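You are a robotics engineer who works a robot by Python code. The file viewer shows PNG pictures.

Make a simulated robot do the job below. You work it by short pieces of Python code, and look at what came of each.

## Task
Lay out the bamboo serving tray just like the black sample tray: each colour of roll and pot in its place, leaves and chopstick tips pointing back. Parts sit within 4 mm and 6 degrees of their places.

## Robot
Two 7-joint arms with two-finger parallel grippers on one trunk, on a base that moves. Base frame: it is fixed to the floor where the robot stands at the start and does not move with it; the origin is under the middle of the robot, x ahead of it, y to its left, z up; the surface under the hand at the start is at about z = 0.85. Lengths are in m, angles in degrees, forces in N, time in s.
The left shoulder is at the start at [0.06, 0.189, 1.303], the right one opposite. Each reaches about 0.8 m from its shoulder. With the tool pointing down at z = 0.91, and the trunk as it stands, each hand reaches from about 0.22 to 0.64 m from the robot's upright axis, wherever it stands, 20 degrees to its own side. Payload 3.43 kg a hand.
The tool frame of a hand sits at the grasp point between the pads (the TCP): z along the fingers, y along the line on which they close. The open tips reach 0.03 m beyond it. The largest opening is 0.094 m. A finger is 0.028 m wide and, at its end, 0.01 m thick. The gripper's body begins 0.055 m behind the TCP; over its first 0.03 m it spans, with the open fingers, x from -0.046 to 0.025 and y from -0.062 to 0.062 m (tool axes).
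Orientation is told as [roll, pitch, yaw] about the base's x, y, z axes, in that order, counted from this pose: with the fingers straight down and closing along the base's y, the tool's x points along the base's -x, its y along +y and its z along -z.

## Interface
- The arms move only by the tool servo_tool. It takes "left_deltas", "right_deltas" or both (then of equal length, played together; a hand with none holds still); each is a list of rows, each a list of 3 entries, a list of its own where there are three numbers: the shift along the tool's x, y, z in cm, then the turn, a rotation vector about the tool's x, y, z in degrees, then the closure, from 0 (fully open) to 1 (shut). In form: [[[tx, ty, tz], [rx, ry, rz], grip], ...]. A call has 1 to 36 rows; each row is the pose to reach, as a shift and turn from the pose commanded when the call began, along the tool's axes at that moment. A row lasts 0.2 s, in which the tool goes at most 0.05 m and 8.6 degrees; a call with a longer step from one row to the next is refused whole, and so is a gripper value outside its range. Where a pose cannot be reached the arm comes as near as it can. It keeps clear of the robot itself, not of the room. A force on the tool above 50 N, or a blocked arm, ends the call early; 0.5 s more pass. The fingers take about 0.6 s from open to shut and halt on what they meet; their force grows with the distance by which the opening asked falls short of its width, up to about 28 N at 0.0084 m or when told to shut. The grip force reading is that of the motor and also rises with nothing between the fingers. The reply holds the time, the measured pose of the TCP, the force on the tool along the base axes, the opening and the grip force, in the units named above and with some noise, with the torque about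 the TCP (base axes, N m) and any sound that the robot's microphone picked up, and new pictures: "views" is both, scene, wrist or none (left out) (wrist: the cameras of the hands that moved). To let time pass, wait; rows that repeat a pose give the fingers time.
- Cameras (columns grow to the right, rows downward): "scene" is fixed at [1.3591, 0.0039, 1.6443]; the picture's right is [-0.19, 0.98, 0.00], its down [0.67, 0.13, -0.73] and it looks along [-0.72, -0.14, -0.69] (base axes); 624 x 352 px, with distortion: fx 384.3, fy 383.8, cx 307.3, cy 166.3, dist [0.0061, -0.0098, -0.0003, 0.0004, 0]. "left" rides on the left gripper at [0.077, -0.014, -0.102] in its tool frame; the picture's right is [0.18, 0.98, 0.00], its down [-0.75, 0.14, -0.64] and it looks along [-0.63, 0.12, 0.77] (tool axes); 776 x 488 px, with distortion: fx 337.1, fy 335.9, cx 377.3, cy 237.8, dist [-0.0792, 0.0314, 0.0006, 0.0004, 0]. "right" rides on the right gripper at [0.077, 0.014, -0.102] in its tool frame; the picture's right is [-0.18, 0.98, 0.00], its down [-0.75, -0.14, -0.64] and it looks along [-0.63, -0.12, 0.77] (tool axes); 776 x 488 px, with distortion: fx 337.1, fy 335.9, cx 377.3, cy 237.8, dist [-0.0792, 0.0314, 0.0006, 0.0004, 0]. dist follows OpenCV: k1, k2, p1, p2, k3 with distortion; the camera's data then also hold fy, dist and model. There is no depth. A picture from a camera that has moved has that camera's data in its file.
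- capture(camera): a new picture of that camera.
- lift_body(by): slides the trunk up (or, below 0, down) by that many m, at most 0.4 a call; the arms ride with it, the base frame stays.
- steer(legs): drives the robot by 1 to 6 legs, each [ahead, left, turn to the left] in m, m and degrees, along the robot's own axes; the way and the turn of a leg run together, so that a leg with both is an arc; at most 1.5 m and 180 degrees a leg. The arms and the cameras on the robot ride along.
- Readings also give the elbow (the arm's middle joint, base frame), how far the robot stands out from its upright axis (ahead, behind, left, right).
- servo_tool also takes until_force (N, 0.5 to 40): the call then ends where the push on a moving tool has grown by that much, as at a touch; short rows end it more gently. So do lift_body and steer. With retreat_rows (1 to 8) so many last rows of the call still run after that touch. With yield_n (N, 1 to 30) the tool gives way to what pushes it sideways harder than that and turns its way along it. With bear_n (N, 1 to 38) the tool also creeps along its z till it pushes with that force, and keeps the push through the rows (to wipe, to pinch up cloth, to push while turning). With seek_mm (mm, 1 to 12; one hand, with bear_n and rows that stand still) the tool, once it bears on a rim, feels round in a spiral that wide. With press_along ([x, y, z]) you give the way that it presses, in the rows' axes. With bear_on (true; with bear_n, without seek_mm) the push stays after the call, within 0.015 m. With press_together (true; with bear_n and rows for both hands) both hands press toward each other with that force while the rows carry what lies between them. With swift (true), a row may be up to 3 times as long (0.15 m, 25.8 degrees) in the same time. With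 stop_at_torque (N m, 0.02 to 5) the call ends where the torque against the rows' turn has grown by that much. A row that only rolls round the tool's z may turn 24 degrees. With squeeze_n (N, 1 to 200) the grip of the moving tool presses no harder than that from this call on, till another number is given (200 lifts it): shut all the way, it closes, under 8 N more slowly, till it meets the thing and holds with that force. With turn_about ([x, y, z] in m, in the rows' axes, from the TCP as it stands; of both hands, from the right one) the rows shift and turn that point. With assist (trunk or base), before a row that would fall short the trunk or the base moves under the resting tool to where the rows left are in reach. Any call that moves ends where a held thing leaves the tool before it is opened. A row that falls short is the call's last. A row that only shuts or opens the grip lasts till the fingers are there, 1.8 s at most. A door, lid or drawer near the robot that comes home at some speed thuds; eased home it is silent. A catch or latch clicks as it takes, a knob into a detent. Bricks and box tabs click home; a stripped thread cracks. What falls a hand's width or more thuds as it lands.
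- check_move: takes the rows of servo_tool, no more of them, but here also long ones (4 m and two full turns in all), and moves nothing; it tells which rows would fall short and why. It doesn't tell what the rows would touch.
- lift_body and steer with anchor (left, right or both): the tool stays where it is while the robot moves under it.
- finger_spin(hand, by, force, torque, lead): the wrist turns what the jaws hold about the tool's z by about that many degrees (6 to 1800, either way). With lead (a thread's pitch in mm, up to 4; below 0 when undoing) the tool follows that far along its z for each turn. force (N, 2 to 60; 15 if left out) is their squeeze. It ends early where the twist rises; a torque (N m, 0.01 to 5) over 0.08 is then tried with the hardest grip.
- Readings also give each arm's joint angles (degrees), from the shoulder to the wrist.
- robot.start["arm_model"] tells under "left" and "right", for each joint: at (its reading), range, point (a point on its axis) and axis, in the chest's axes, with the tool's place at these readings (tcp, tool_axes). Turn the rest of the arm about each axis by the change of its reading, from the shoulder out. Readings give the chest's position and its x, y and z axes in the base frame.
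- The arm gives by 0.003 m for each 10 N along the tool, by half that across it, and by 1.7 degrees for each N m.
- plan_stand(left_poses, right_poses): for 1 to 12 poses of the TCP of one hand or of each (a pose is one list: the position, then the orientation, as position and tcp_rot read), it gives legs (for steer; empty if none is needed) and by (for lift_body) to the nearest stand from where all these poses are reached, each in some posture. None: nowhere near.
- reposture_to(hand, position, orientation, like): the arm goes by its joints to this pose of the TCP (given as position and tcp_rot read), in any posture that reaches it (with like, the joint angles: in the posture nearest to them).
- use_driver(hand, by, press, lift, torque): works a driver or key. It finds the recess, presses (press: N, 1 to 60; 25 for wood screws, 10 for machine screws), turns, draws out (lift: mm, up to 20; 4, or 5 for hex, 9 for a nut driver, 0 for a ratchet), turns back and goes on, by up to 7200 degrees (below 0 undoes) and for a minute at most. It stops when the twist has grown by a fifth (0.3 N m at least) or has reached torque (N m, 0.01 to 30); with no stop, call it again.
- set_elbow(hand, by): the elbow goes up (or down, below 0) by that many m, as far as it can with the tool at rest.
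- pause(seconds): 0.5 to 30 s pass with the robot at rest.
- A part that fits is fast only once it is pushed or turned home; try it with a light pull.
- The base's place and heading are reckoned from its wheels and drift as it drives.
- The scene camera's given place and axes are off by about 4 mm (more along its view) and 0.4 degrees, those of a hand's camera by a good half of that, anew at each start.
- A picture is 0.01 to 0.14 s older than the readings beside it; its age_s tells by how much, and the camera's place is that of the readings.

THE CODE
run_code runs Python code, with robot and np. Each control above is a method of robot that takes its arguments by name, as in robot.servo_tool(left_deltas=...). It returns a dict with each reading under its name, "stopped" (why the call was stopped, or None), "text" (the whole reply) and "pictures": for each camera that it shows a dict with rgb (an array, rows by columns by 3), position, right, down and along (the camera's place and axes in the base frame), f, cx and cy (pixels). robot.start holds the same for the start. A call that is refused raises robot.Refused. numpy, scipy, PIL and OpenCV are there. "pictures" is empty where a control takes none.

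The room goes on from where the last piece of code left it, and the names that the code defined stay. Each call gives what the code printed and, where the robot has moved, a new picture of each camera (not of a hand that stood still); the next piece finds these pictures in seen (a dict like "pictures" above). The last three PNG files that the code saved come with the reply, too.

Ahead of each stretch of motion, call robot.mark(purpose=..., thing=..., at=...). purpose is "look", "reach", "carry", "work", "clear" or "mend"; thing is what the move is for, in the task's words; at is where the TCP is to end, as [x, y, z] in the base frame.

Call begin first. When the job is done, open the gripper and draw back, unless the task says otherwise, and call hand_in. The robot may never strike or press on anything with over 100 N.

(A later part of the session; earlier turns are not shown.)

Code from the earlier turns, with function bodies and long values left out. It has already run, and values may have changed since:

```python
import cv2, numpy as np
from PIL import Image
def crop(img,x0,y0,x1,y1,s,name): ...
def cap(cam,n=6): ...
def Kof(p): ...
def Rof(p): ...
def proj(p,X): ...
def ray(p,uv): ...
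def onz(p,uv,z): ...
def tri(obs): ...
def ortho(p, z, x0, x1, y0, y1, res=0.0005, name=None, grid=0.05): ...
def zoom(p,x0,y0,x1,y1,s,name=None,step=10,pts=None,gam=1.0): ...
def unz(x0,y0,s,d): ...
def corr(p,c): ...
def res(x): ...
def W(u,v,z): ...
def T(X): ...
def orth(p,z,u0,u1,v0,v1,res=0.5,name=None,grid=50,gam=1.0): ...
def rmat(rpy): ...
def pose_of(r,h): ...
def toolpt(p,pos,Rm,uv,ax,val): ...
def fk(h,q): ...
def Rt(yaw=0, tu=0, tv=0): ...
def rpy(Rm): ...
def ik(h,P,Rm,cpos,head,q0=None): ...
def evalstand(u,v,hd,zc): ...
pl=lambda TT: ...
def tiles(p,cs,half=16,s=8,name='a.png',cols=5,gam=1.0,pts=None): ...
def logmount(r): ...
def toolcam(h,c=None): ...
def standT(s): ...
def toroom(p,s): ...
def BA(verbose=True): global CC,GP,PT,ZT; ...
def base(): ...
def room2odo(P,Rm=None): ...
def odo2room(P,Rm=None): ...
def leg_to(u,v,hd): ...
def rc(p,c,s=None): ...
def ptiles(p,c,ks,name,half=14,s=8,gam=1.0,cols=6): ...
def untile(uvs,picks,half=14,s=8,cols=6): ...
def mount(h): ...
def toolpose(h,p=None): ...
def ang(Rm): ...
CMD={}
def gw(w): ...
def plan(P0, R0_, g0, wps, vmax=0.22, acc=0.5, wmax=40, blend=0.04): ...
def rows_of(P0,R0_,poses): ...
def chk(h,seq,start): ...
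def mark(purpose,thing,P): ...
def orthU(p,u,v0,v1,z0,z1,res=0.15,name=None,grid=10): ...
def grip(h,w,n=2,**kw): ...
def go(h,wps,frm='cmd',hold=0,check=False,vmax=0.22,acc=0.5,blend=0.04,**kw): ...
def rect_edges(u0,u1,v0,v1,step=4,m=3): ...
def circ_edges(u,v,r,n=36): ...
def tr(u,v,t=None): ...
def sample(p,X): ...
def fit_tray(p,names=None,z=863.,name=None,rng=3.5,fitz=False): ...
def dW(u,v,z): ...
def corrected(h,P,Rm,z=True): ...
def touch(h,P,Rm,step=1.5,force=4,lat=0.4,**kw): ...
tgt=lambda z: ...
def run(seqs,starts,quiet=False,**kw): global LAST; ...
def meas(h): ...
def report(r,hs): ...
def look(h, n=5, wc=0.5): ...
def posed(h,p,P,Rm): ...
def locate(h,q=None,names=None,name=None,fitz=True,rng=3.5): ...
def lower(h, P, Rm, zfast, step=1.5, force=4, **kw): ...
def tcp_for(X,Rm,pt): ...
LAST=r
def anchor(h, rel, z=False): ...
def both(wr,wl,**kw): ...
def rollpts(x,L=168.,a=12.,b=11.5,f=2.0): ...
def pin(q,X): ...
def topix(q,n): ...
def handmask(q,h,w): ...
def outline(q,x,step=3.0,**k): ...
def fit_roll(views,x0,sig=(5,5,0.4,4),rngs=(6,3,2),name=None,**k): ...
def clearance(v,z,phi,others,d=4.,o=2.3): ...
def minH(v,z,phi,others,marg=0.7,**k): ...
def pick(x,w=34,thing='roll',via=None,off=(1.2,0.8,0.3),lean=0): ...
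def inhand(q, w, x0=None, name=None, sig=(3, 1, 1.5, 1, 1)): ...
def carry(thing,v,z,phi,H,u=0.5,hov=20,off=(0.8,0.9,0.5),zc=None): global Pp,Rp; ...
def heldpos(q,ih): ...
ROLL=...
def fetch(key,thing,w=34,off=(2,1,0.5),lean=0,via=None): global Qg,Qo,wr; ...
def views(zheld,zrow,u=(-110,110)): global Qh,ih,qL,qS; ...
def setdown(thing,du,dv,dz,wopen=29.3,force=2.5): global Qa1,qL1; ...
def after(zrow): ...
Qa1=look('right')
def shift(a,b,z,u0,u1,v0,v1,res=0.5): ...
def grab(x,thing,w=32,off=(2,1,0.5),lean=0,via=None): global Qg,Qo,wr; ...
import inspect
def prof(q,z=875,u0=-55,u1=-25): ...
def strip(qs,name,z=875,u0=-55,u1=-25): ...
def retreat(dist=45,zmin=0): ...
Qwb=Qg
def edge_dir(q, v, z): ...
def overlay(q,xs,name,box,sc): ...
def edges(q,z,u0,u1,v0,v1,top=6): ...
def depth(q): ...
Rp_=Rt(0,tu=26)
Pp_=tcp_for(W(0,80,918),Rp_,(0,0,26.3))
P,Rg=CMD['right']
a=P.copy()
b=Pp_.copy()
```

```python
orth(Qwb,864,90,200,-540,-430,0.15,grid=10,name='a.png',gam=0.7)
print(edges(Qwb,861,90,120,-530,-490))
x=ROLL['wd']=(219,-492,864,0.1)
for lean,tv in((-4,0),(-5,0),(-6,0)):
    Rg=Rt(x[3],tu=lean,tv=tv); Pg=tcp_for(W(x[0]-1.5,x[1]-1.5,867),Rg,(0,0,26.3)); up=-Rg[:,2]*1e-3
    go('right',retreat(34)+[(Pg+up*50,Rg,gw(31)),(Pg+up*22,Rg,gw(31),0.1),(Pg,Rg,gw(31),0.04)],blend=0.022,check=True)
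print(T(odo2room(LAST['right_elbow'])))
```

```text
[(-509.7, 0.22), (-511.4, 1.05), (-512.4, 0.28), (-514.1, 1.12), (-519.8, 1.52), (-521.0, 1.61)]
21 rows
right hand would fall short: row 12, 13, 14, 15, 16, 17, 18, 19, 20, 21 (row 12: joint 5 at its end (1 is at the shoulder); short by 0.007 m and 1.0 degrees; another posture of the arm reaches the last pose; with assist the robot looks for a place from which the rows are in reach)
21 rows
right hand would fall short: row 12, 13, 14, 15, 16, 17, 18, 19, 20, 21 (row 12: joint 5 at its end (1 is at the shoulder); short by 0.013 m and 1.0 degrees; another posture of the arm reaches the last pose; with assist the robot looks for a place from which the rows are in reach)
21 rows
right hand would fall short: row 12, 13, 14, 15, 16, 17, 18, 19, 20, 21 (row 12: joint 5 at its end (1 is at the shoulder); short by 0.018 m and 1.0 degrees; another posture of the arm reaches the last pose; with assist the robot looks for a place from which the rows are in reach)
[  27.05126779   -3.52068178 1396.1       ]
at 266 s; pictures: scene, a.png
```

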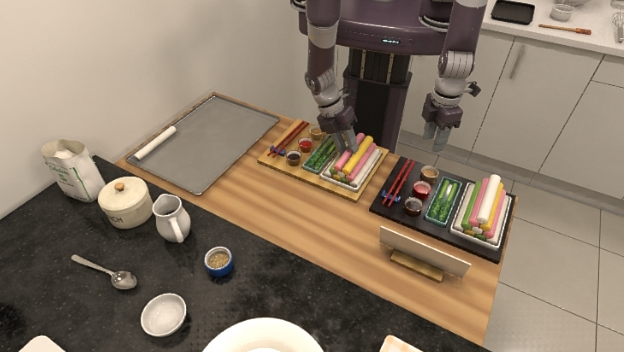

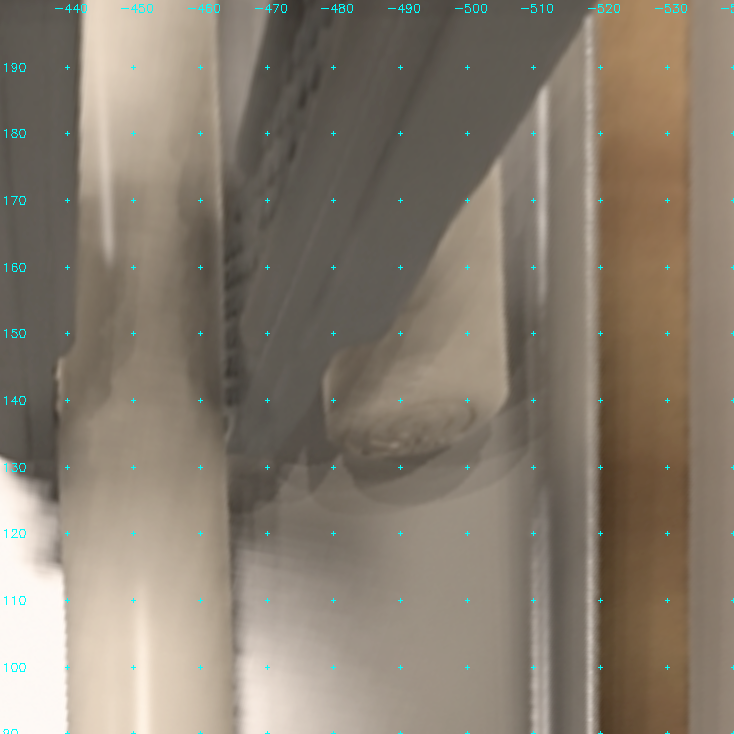

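```python
Rg=Rt(x[3],tu=-4); Pg=tcp_for(W(x[0]-1.5,x[1]-1.5,867),Rg,(0,0,26.3)); up=-Rg[:,2]*1e-3
for vias in ([(W(45,-70,968),Rt(0),gw(31)),(W(180,-400,952),Rt(0),gw(31))],[(W(20,-10,972),Rt(0),gw(31)),(W(180,-400,952),Rt(0),gw(31))],[(W(20,-10,972),Rt(0),gw(31))]):
    go('right',retreat(34)+vias+[(Pg+up*50,Rg,gw(31)),(Pg+up*22,Rg,gw(31),0.1),(Pg,Rg,gw(31),0.04)],blend=0.022,check=True)
```

```text
21 rows
every row is in reach
22 rows
every row is in reach
22 rows
every row is in reach
at 266 s; pictures: scene
```

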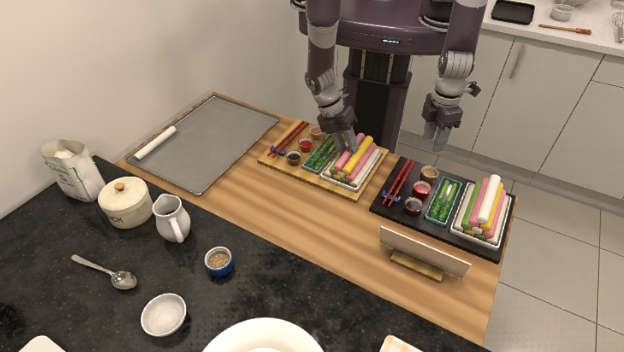

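```python
mark('reach','white roll',Pg)
vias=[(W(45,-70,968),Rt(0),gw(31)),(W(180,-400,952),Rt(0),gw(31))]
r=go('right',retreat(34)+vias+[(Pg+up*50,Rg,gw(31)),(Pg+up*22,Rg,gw(31),0.1)],blend=0.022)
Qo=look('right',6)
Image.fromarray(np.hstack([orth(Qo,866,130,300,-550,-440,0.18,grid=10),orth(Qo,885,130,300,-550,-440,0.18,grid=10)])).save('a.png')
print(T(Qo['position']),edges(Qo,866,160,175,-525,-470),edges(Qo,866,185,200,-525,-470),T(odo2room(LAST['right_elbow'])))
```

```text
right cmd [ 217.5 -490.1  915.2] err [ 2.   0.2 -1. ] ang [ 0.1  0.1 -4.1] F [-0.2, -1.0, -0.1] M [-0.05, 0.01, -0.01] w 30.9 gf 0.0 q [ 44.  93.  -6.  47.  -5.  44. -30.]
  stopped:  t 270.9 chest z 1.3192 []
[ 143.88690202 -469.82850063 1014.04647262] [(-477.8, 1.67), (-490.5, 0.49), (-503.3, 0.78), (-512.1, 2.18), (-517.4, 1.61), (-518.5, 1.82)] [(-476.8, 1.66), (-501.3, 1.04), (-502.6, 0.28), (-515.8, 0.28), (-517.4, 0.85), (-518.9, 1.19)] [  38.39756917 -351.42467924 1284.4       ]
at 271 s; pictures: scene, right, a.png
```

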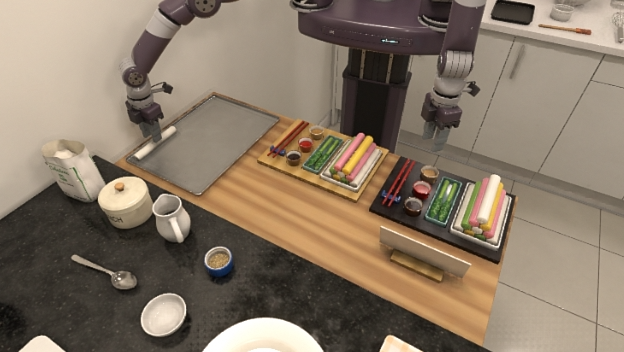

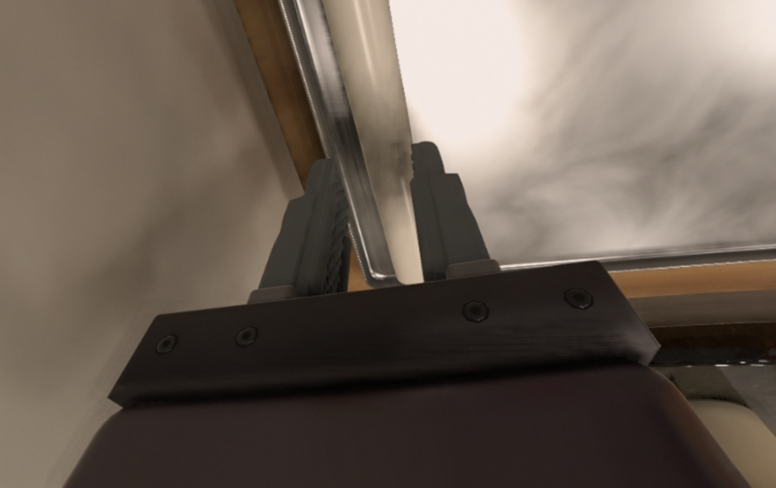

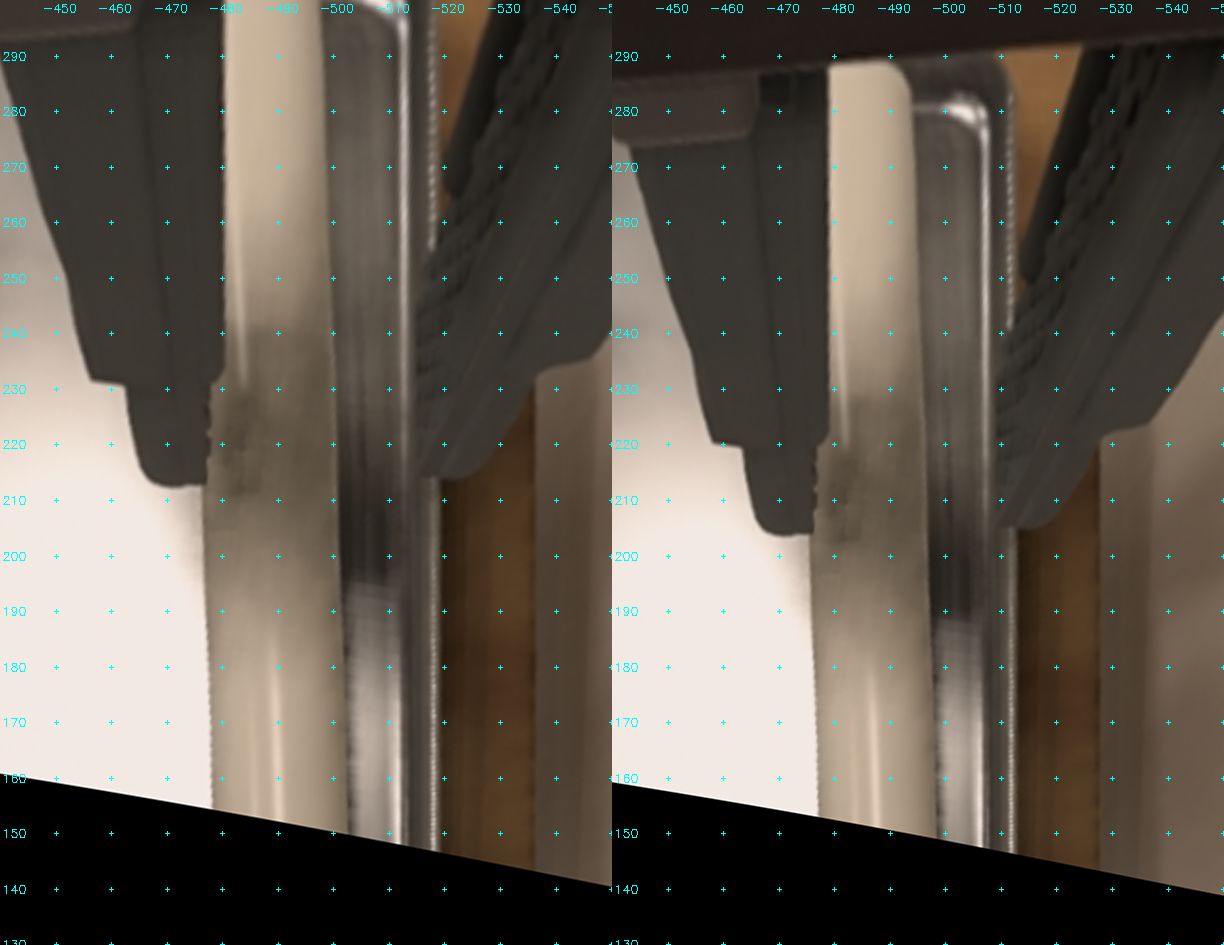

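```python
Rg=Rt(2.1,tu=-4); Pg=tcp_for(W(217.7,-488.2,866),Rg,(0,0,26.3)); up=-Rg[:,2]*1e-3
mark('reach','white roll',Pg)
r=go('right',[(Pg+up*16,Rg,gw(31),0.05),(Pg,Rg,gw(31),0.04)],blend=0.004,vmax=0.08,acc=0.3)
Qo=look('right'); ih=inhand(Qo,31,sig=(3,5,1,3,.5)); depth(Qo)
if abs(ih[1])<2.7 and not LAST['stopped'] and abs(LAST['right_ft_force'][2])<2.5:
    r=grip('right',None,n=1,squeeze_n=10); Qg=look('right'); wr=r['right_gripper_width']*1e3; depth(Qg)
```

```text
right cmd [ 217.7 -486.4  892.2] err [ 1.9  2.6 -0.2] ang [ 2.   0.1 -4. ] F [0.2, 1.2, 1.2] M [-0.04, 0.01, -0.01] w 30.9 gf 0.1 q [ 43.  98.  -6.  43.  -5.  44. -32.]
  stopped:  t 272.2 chest z 1.3192 []
in hand [ -0.    -1.93 -26.29  -0.52  -0.  ] {'n': 145, 'mad': 0.16, 'grow': np.float64(0.02)}
width, middle, tool z: [(24.2, -1.6, 28.4), (24.3, -1.8, 27.9), (24.5, -1.7, 26.8)]
right cmd [ 217.7 -486.4  892.2] err [ 0.8  1.  -0.2] ang [ 2.   0.2 -3.8] F [1.7, -0.8, 0.9] M [-0.01, -0.02, -0.03] w 24.7 gf 8.0 q [ 43.  98.  -6.  42.  -5.  44. -32.]
  stopped:  t 273.8 chest z 1.3192 ['left_mean force: [-0.03, 0.17, -0.23]', 'right_mean force: [0.05, 0.27, 0.58]']
width, middle, tool z: [(24.1, -0.4, 29.0), (24.2, -0.5, 28.4), (24.4, -0.5, 27.4)]
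at 274 s; pictures: scene, right
```

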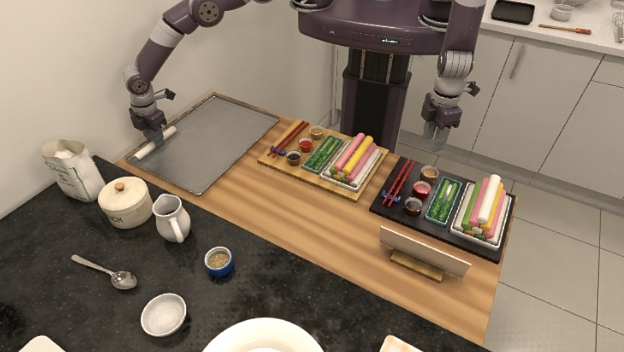

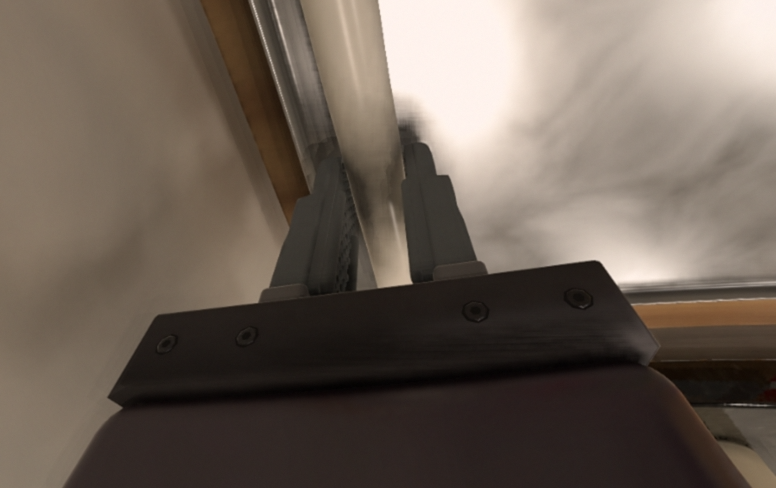

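```python
Rp=Rt(0); Pp=tcp_for(W(0,94.7,931.9),Rp,(0,0,26.3)); P,Rg=CMD['right']
wps=[(P-Rg[:,2]*0.06,Rg,1.),(W(170,-370,962),Rp,1.),(Pp+dW(0,0,34),Rp,1.),(Pp+dW(0,0,14),Rp,1.,0.08)]
go('right',wps,blend=0.028,check=True)
mark('carry','white roll',Pp); r=go('right',wps,blend=0.028)
views(932.4+14,913); depth(Qh); print(edges(Qh,913,-60,-30,45,145,10),T(Qh['position']))
```

```text
19 rows
every row is in reach
right cmd [  0.   94.7 972.2] err [ 1.6 -0.4 -1.6] ang [ 0.   0.2 -0.1] F [0.1, 0.3, -2.0] M [0.0, -0.02, -0.01] w 24.4 gf 8.4 q [-40.  60.   2. 113.   1.   5.  48.]
  stopped:  t 278.8 chest z 1.3192 []
in hand [  0.    -0.1  -26.25   0.26   0.03] {'n': 133, 'mad': 0.22, 'grow': np.float64(0.04)}
held roll at [  0.8  94.4 945.1] yaw 0.28 rise -0.11
width, middle, tool z: [(24.5, -0.3, 26.8), (24.6, -0.5, 26.3), (24.6, -0.4, 26.3)]
[(142.8, 1.51), (139.3, 1.47), (121.0, 2.36), (105.9, 1.63), (75.2, 1.76), (70.1, 2.08), (61.9, 1.7), (54.3, 1.72), (51.5, 1.55), (49.2, 1.53)] [ -73.69933533  107.78626741 1071.96880707]
at 279 s; pictures: scene, right, a.png, b.png, c.png
```

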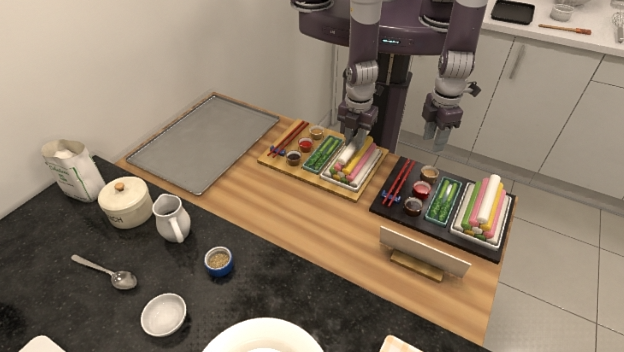

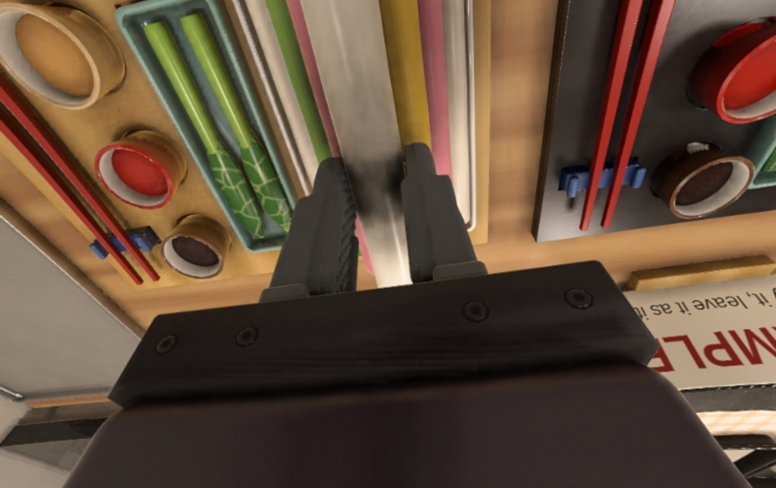

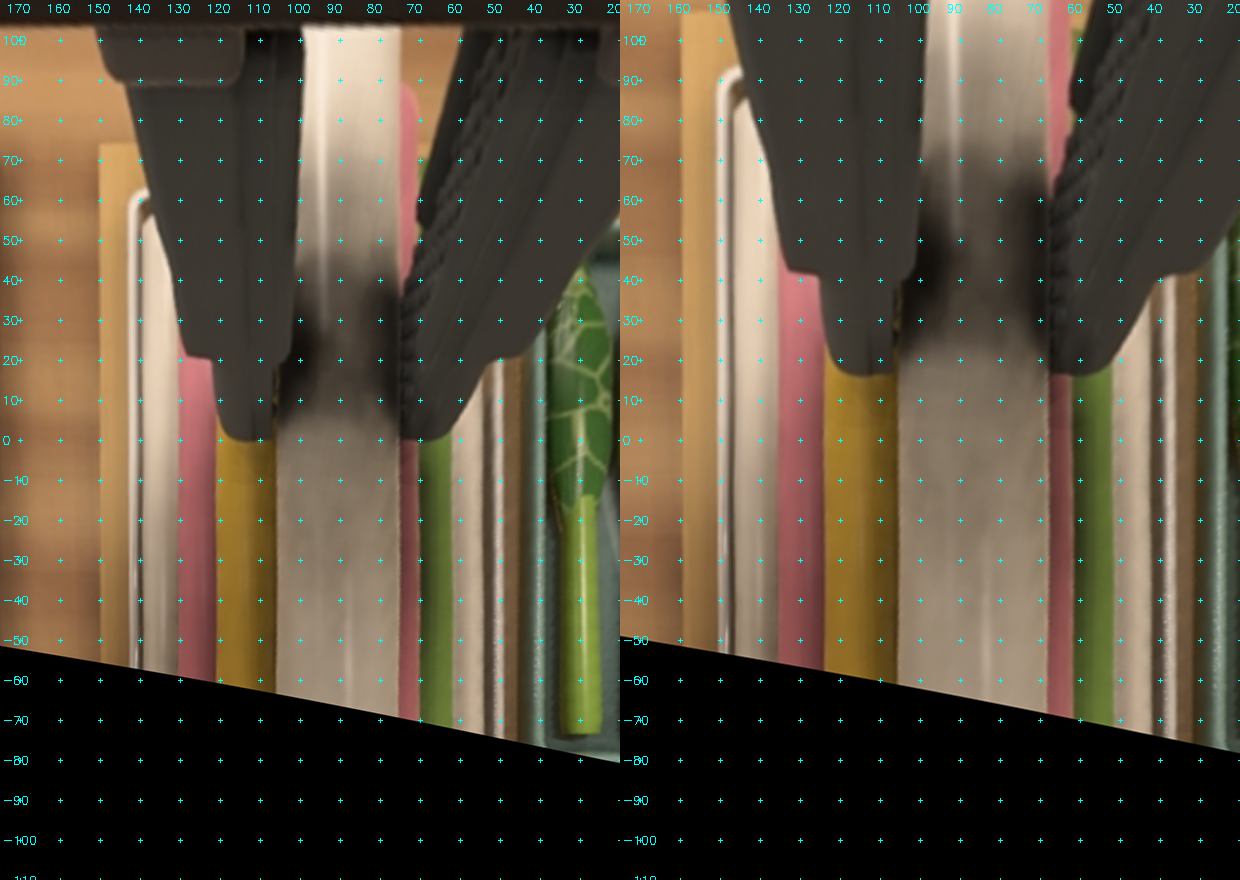

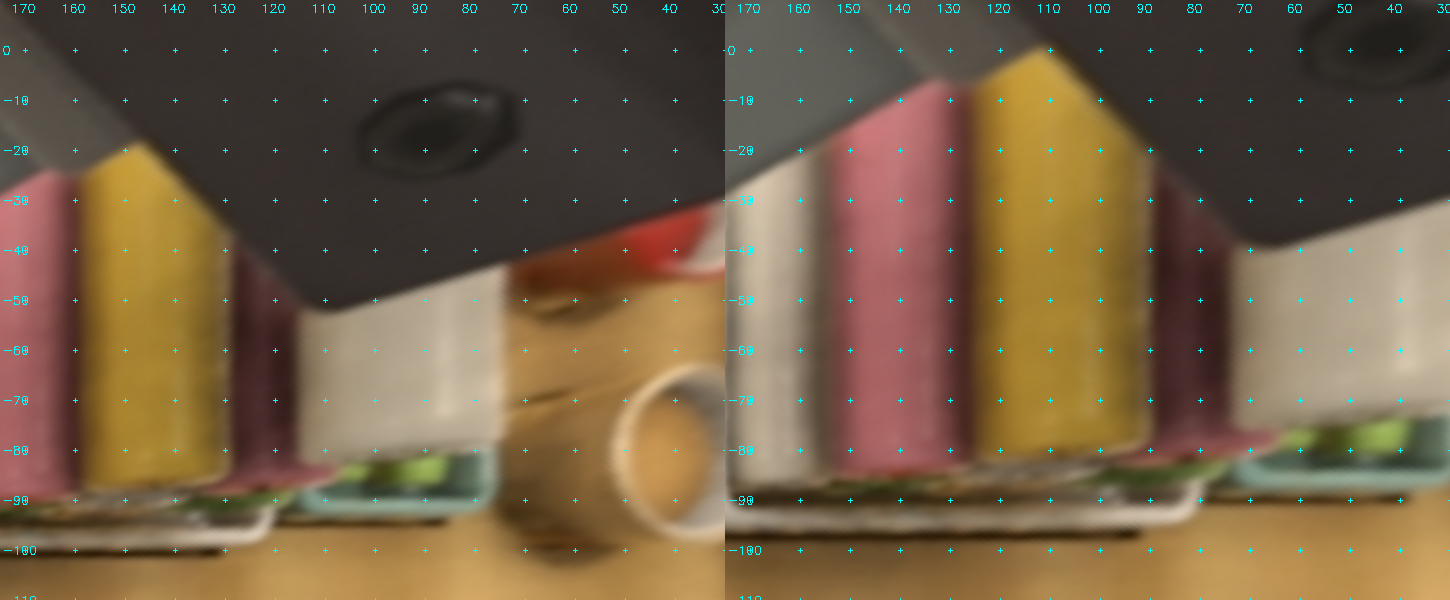

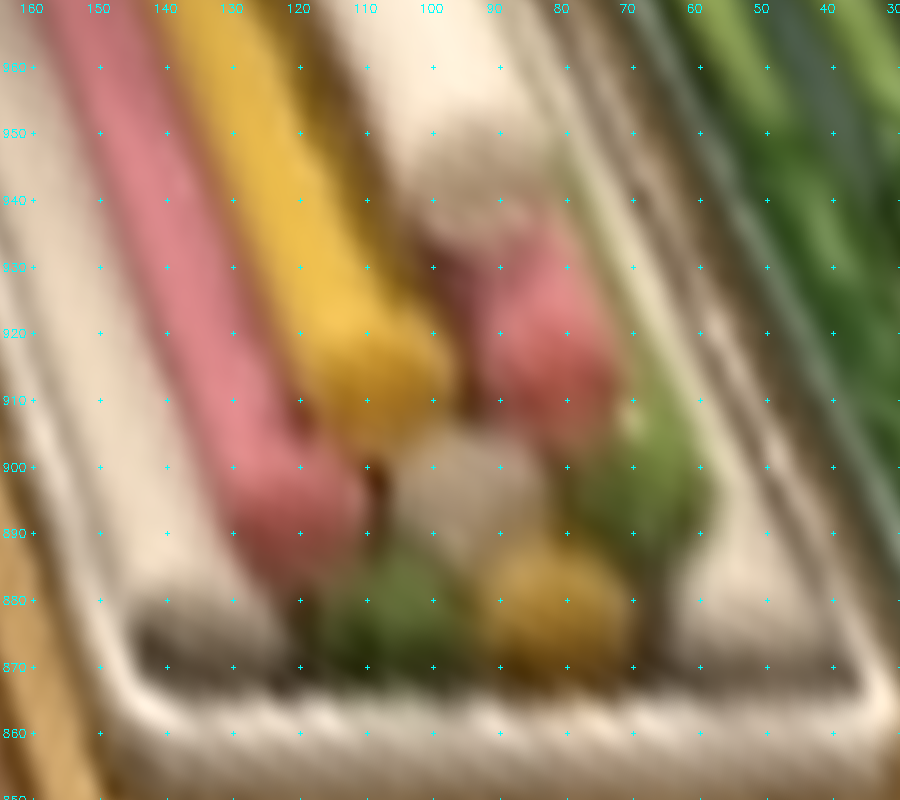

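```python
setdown('white roll',0.0,1.6,-12.8,wopen=34,force=1.8)
after(932.3); print(edges(Qa1,932.3,-60,-30,45,145,10),T(Qa1['position'])); depth(Qa1)
```

```text
right cmd [  0.   96.3 959.4] err [ 0.8  0.5 -0.3] ang [ 0.1  0.2 -0.2] F [0.1, -0.4, -0.8] M [0.03, 0.0, 0.07] w 24.4 gf 8.3 q [-40.  62.   2. 111.   2.   5.  48.]
  stopped: stopped in row 5 (right hand): the force on the tool changed by as much as was asked; the  t 280.6 chest z 1.3192 []
right cmd [  0.   96.3 959.4] err [ 0.9  1.3 -0.4] ang [ 0.2  0.3 -0.2] F [0.2, -0.5, 0.2] M [-0.01, 0.0, 0.01] w 33.7 gf 0.0 q [-40.  62.   2. 111.   2.   5.  48.]
  stopped:  t 281.1 chest z 1.3192 ['left_mean force: [0.73, 0.31, 0.12]', 'right_mean force: [-0.04, -0.48, -0.13]']
[(138.2, 1.77), (136.4, 1.82), (135.2, 1.9), (127.6, 1.7), (119.1, 2.84), (82.3, 2.07), (74.8, 2.47), (68.4, 2.04), (62.4, 2.03), (58.2, 1.91)] [ -73.93700417  110.25270717 1059.84419736]
width, middle, tool z: [(24.6, -2.0, 26.3), (24.7, -2.2, 25.8), (24.8, -2.0, 25.3)]
at 281 s; pictures: scene, right, a.png, c.png
```

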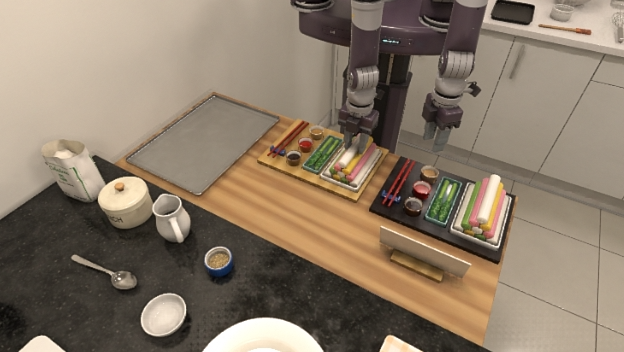

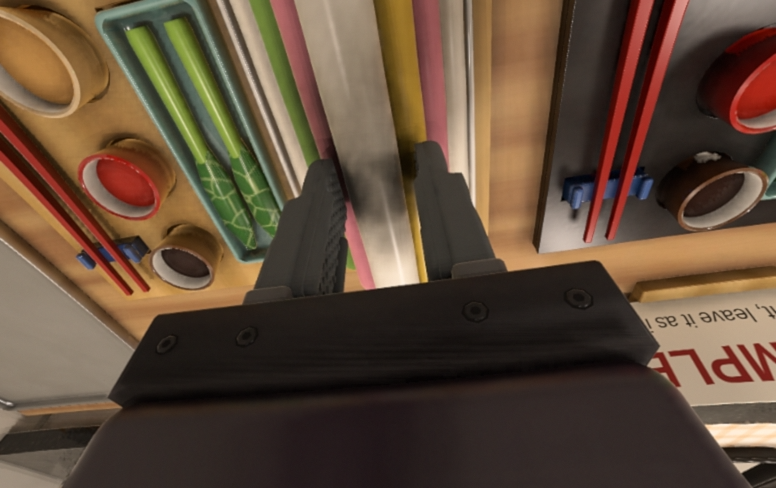

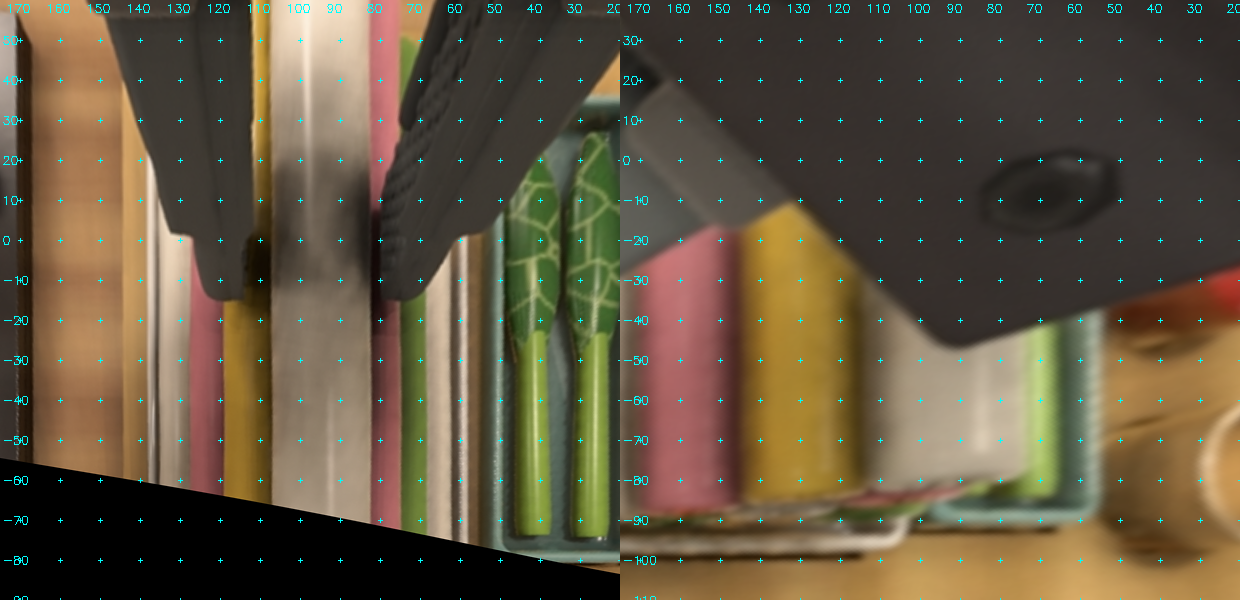

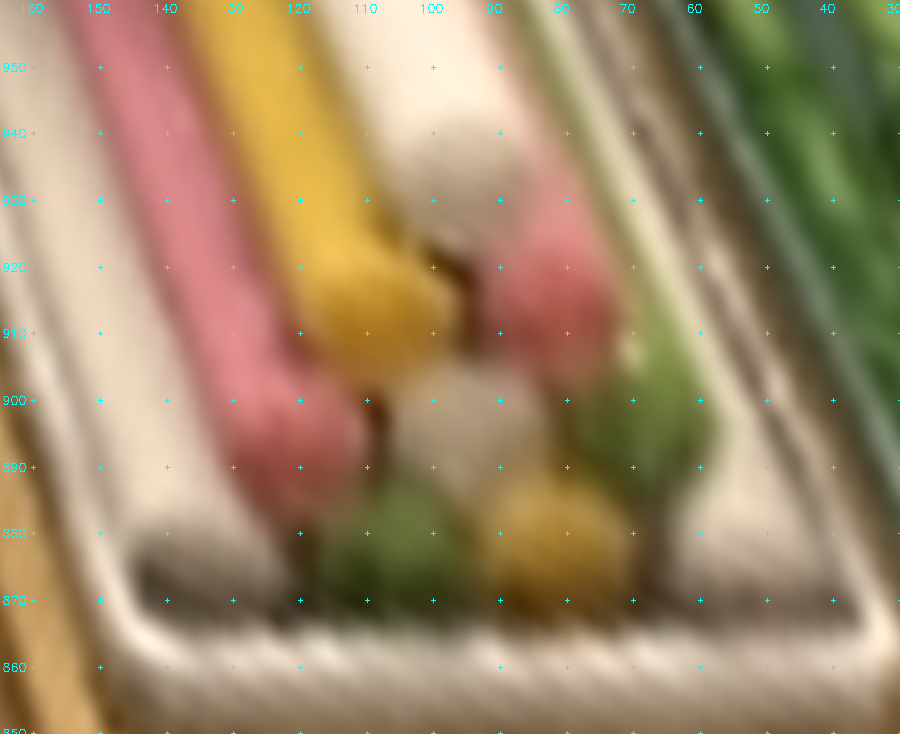

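```python
Pk=W(-55,-10,1075); wps=retreat(40)+[(Pk,Rt(0),0.0)]
go('right',wps,blend=0.025,check=True)
mark('clear','serving tray',Pk); r=go('right',wps,blend=0.025)
Qz=look('right',10); qS=rc(cap('scene',12),'scene',0); qL=look('left',8)
Image.fromarray(cv2.resize(qS['rgb'][100:270,240:540],None,fx=5,fy=5,interpolation=cv2.INTER_CUBIC)).save('a.png')
orth(Qz,875,-120,130,-190,190,0.28,grid=20,name='b.png');
```

```text
7 rows
right hand would fall short: row 7 (row 7: the arm would meet the robot's body; short by 0.006 m and 0.0 degrees; the last pose is in reach with the trunk moved by -0.05 m; with assist the robot looks for a place from which the rows are in reach)
right cmd [ -55.  -10. 1075.] err [ 3.4  3.9 -2.6] ang [0.  0.  0.1] F [-0.1, -0.2, 0.1] M [0.0, -0.01, 0.01] w 93.8 gf 0.0 q [-34.  34.   7. 141.  -2.  -2.  46.]
  stopped:  t 283.2 chest z 1.3192 ["right hand out of reach, approached as far as the arm can: row 7 (row 7: the arm would meet the robot's body; short by 0.005 m and 0.0 degrees)"]
at 283 s; pictures: scene, right, a.png, b.png
```

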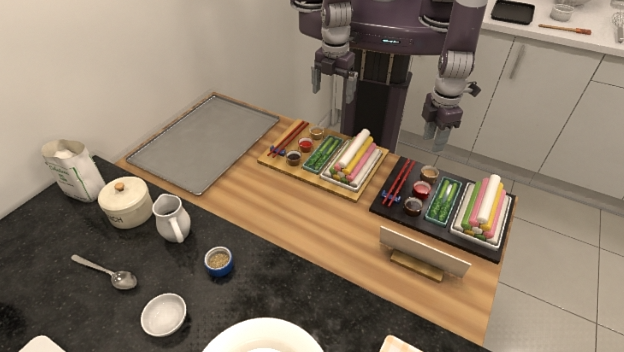

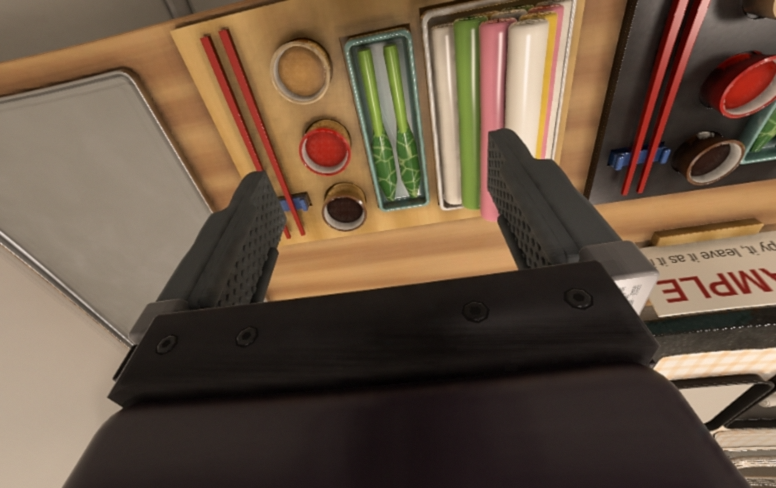

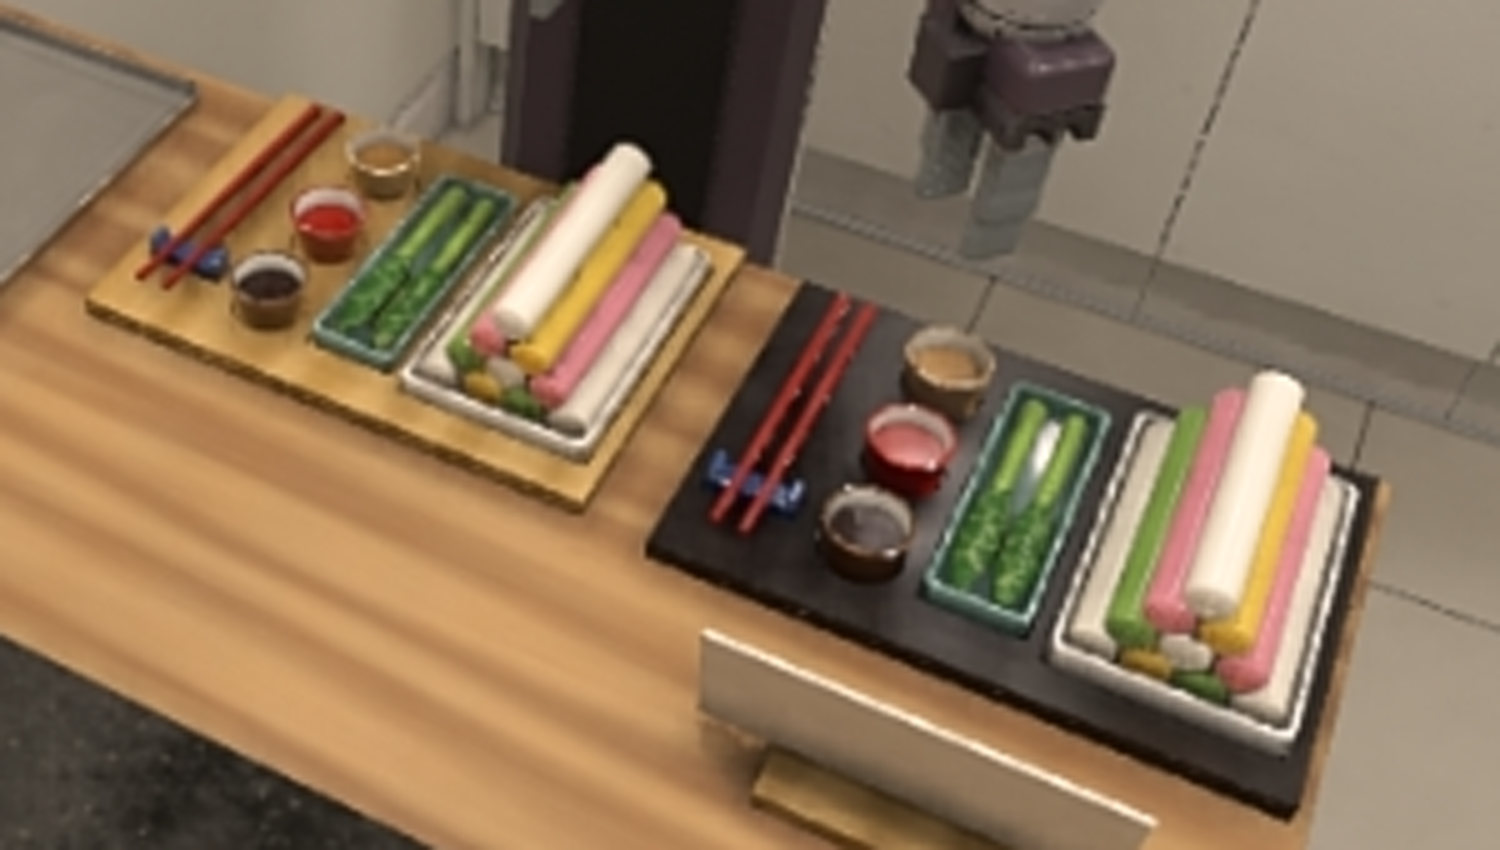

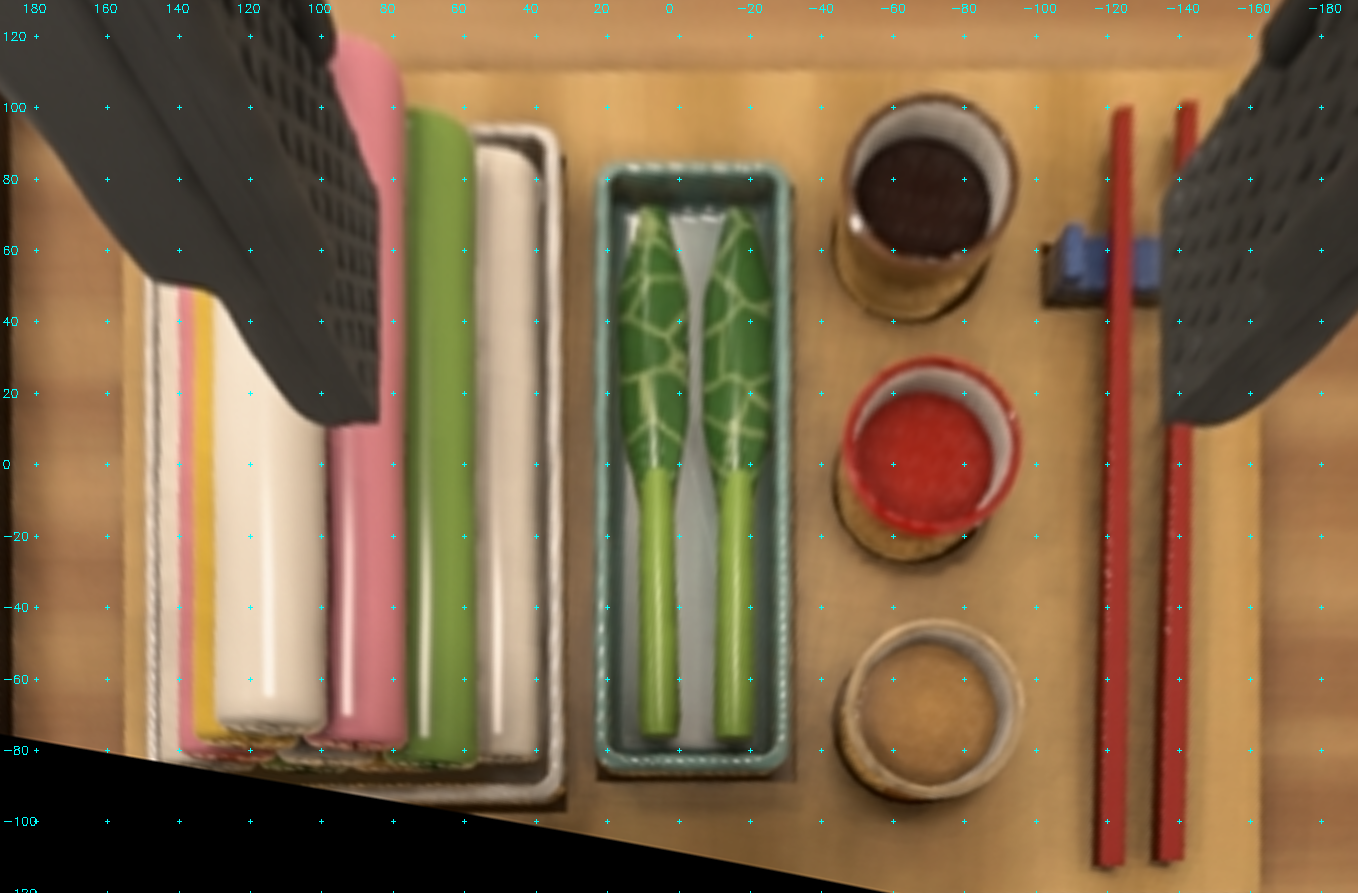

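```python
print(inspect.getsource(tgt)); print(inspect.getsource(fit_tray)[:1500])
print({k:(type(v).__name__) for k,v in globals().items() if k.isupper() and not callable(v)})
a=orth(qS,863,-130,130,-180,180,0.3,grid=20); b=orth(qS,863,-130,130,170,530,0.3,grid=20)
Image.fromarray(a).save('a.png'); Image.fromarray(b).save('b.png')
```

```text
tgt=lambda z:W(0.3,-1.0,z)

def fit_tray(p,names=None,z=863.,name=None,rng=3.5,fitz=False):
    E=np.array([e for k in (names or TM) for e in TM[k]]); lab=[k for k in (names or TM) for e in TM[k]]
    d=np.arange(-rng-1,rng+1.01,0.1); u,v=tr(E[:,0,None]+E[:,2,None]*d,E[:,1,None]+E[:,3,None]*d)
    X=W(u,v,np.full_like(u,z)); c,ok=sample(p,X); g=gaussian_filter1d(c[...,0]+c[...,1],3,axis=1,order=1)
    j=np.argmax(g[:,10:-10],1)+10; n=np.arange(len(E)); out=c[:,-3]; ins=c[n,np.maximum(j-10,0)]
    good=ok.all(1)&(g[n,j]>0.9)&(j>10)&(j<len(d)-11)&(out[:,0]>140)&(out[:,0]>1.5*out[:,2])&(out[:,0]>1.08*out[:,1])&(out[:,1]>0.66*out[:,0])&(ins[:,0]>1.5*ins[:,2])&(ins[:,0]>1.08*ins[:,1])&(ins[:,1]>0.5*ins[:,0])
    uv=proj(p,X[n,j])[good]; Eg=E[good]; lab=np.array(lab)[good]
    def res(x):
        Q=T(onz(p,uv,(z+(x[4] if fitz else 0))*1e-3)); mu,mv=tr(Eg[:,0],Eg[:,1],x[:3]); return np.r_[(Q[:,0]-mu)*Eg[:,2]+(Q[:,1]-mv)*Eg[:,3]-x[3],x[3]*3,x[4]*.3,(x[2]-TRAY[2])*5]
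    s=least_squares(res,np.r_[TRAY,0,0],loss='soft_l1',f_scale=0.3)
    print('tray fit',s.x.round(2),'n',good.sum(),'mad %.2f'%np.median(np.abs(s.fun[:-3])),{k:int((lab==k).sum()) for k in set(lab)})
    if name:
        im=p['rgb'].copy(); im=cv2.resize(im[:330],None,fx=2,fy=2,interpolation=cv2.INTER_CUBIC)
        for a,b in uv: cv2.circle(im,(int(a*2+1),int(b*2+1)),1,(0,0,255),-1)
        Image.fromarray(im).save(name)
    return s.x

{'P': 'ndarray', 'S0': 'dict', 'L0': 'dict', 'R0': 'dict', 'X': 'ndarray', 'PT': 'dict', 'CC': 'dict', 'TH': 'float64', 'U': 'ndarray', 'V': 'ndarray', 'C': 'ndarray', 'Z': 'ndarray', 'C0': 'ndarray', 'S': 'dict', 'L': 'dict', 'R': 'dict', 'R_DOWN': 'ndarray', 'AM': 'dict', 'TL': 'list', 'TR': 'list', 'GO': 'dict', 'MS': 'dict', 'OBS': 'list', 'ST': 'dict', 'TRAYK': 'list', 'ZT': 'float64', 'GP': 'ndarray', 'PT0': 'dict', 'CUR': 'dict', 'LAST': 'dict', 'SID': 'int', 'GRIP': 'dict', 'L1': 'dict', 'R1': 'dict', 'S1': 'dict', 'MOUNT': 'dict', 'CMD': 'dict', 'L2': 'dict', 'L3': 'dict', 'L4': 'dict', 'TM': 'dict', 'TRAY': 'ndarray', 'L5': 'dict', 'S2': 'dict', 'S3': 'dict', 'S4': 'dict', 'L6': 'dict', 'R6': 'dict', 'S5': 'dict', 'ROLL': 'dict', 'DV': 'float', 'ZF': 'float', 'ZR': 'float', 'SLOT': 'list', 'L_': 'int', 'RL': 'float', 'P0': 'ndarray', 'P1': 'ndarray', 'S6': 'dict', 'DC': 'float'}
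at 283 s; pictures: a.png, b.png
```

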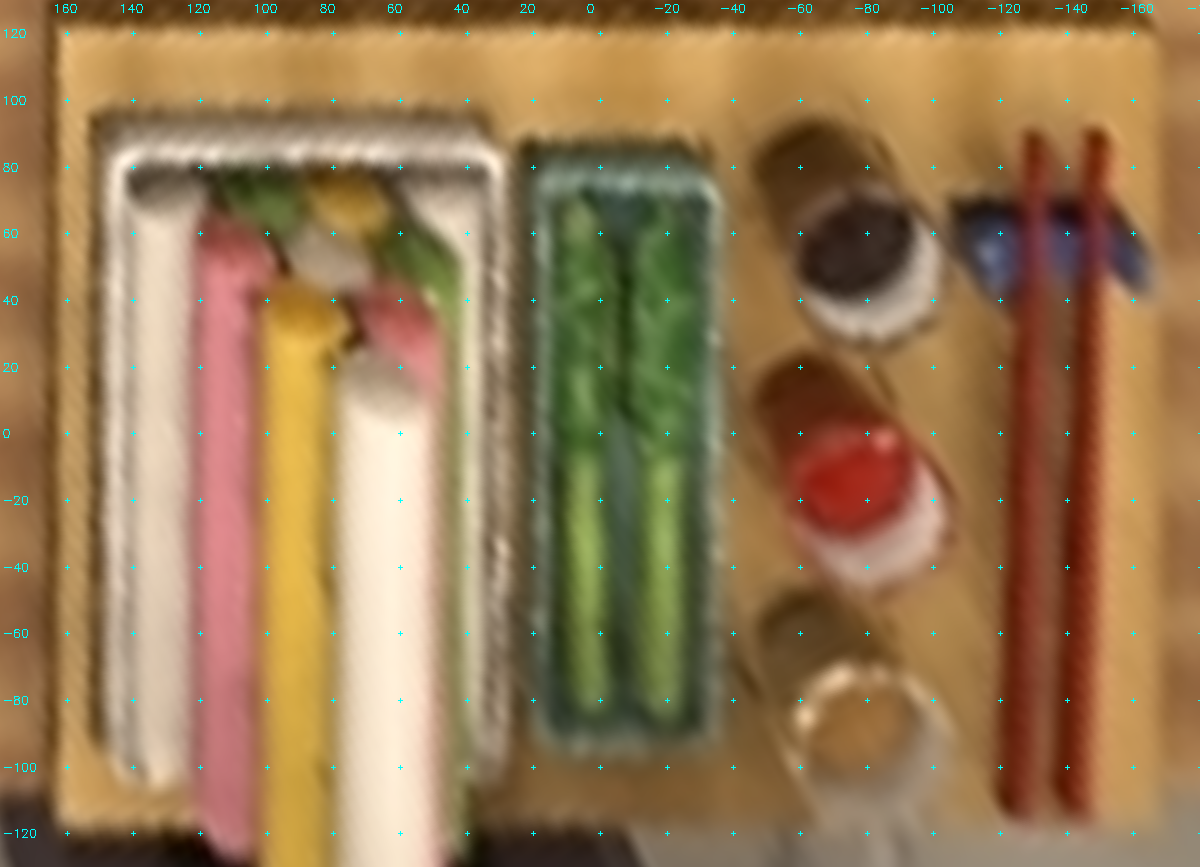

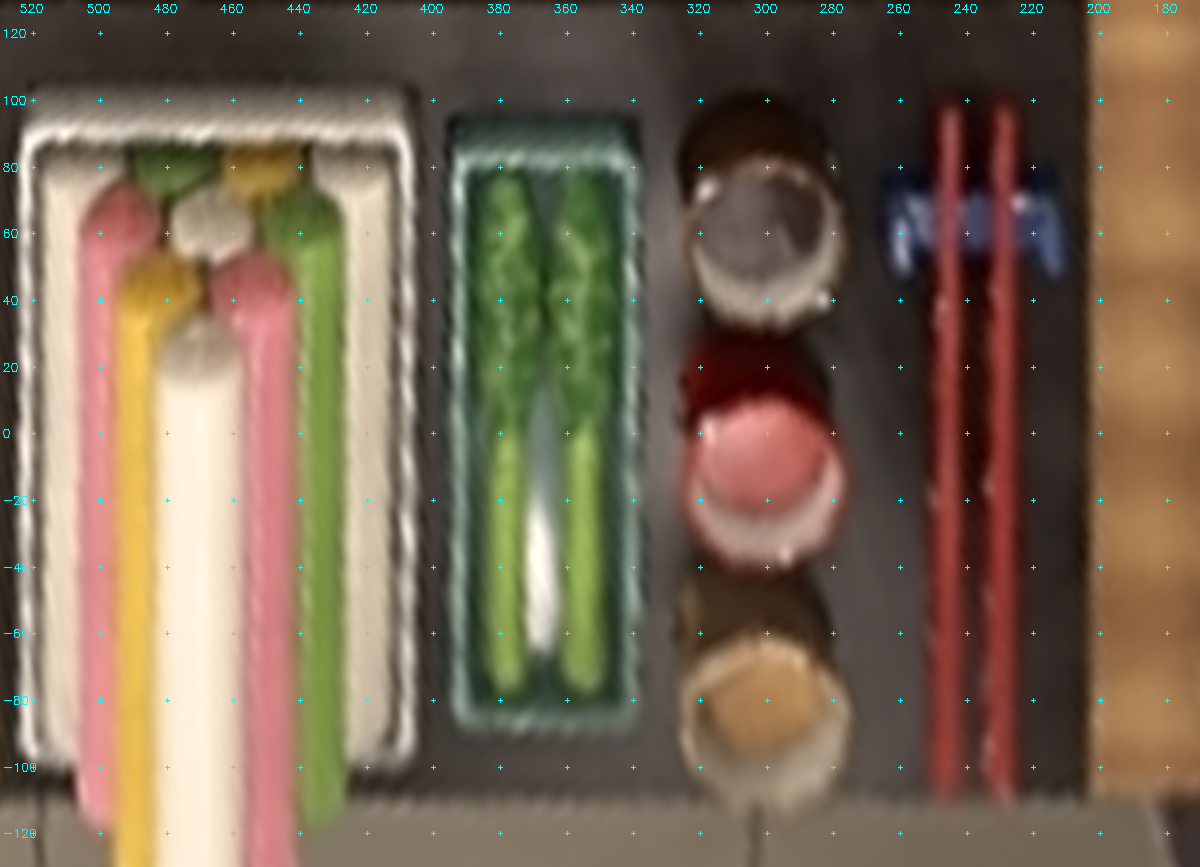

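```python
nom=[(39,874.4),(13,874.4),(-13,874.4),(-39,874.4),(26,893.7),(0,893.7),(-26,893.7),(13,913),(-13,913),(0,932.3)]
def pile(q,u,dc):
    im=orthU(q,u,dc-70,dc+70,850,955,res=0.2,grid=1000)
    for v,z in nom:
        c=(int(round((70-v)/0.2)),int(round((955-z)/0.2))); cv2.ellipse(im,c,(61,56),0,0,360,(0,255,255),1); cv2.drawMarker(im,c,(0,255,255),0,7,1)
    return im
print(edges(qS,877,-40,40,395,530,6),edges(qS,877,-40,40,25,160,6))
print('tray edges',edges(qS,863,100,115,190,215,1),edges(qS,863,100,115,520,545,1),edges(qS,863,100,115,-180,-150,1),edges(qS,863,100,115,150,175,2))
Image.fromarray(np.hstack([pile(qS,84,94.3),pile(qS,91,463.7)])).save('a.png')
# front ends from the right hand's camera
im=orthU(Qz,-81.5,20,160,850,955,res=0.2,grid=10); Image.fromarray(im).save('b.png')
```

```text
[(522.1, 1.22), (518.4, 0.93), (514.9, 0.78), (493.4, 0.84), (440.3, 0.8), (405.6, 0.94)] [(158.0, 0.45), (153.3, 0.6), (128.1, 0.41), (106.9, 0.62), (85.2, 0.47), (42.0, 0.44)]
tray edges [(203.1, 0.53)] [(533.0, 0.53)] [(-168.5, 0.15)] [(166.7, 0.25), (162.6, 0.58)]
at 283 s; pictures: a.png, b.png
```

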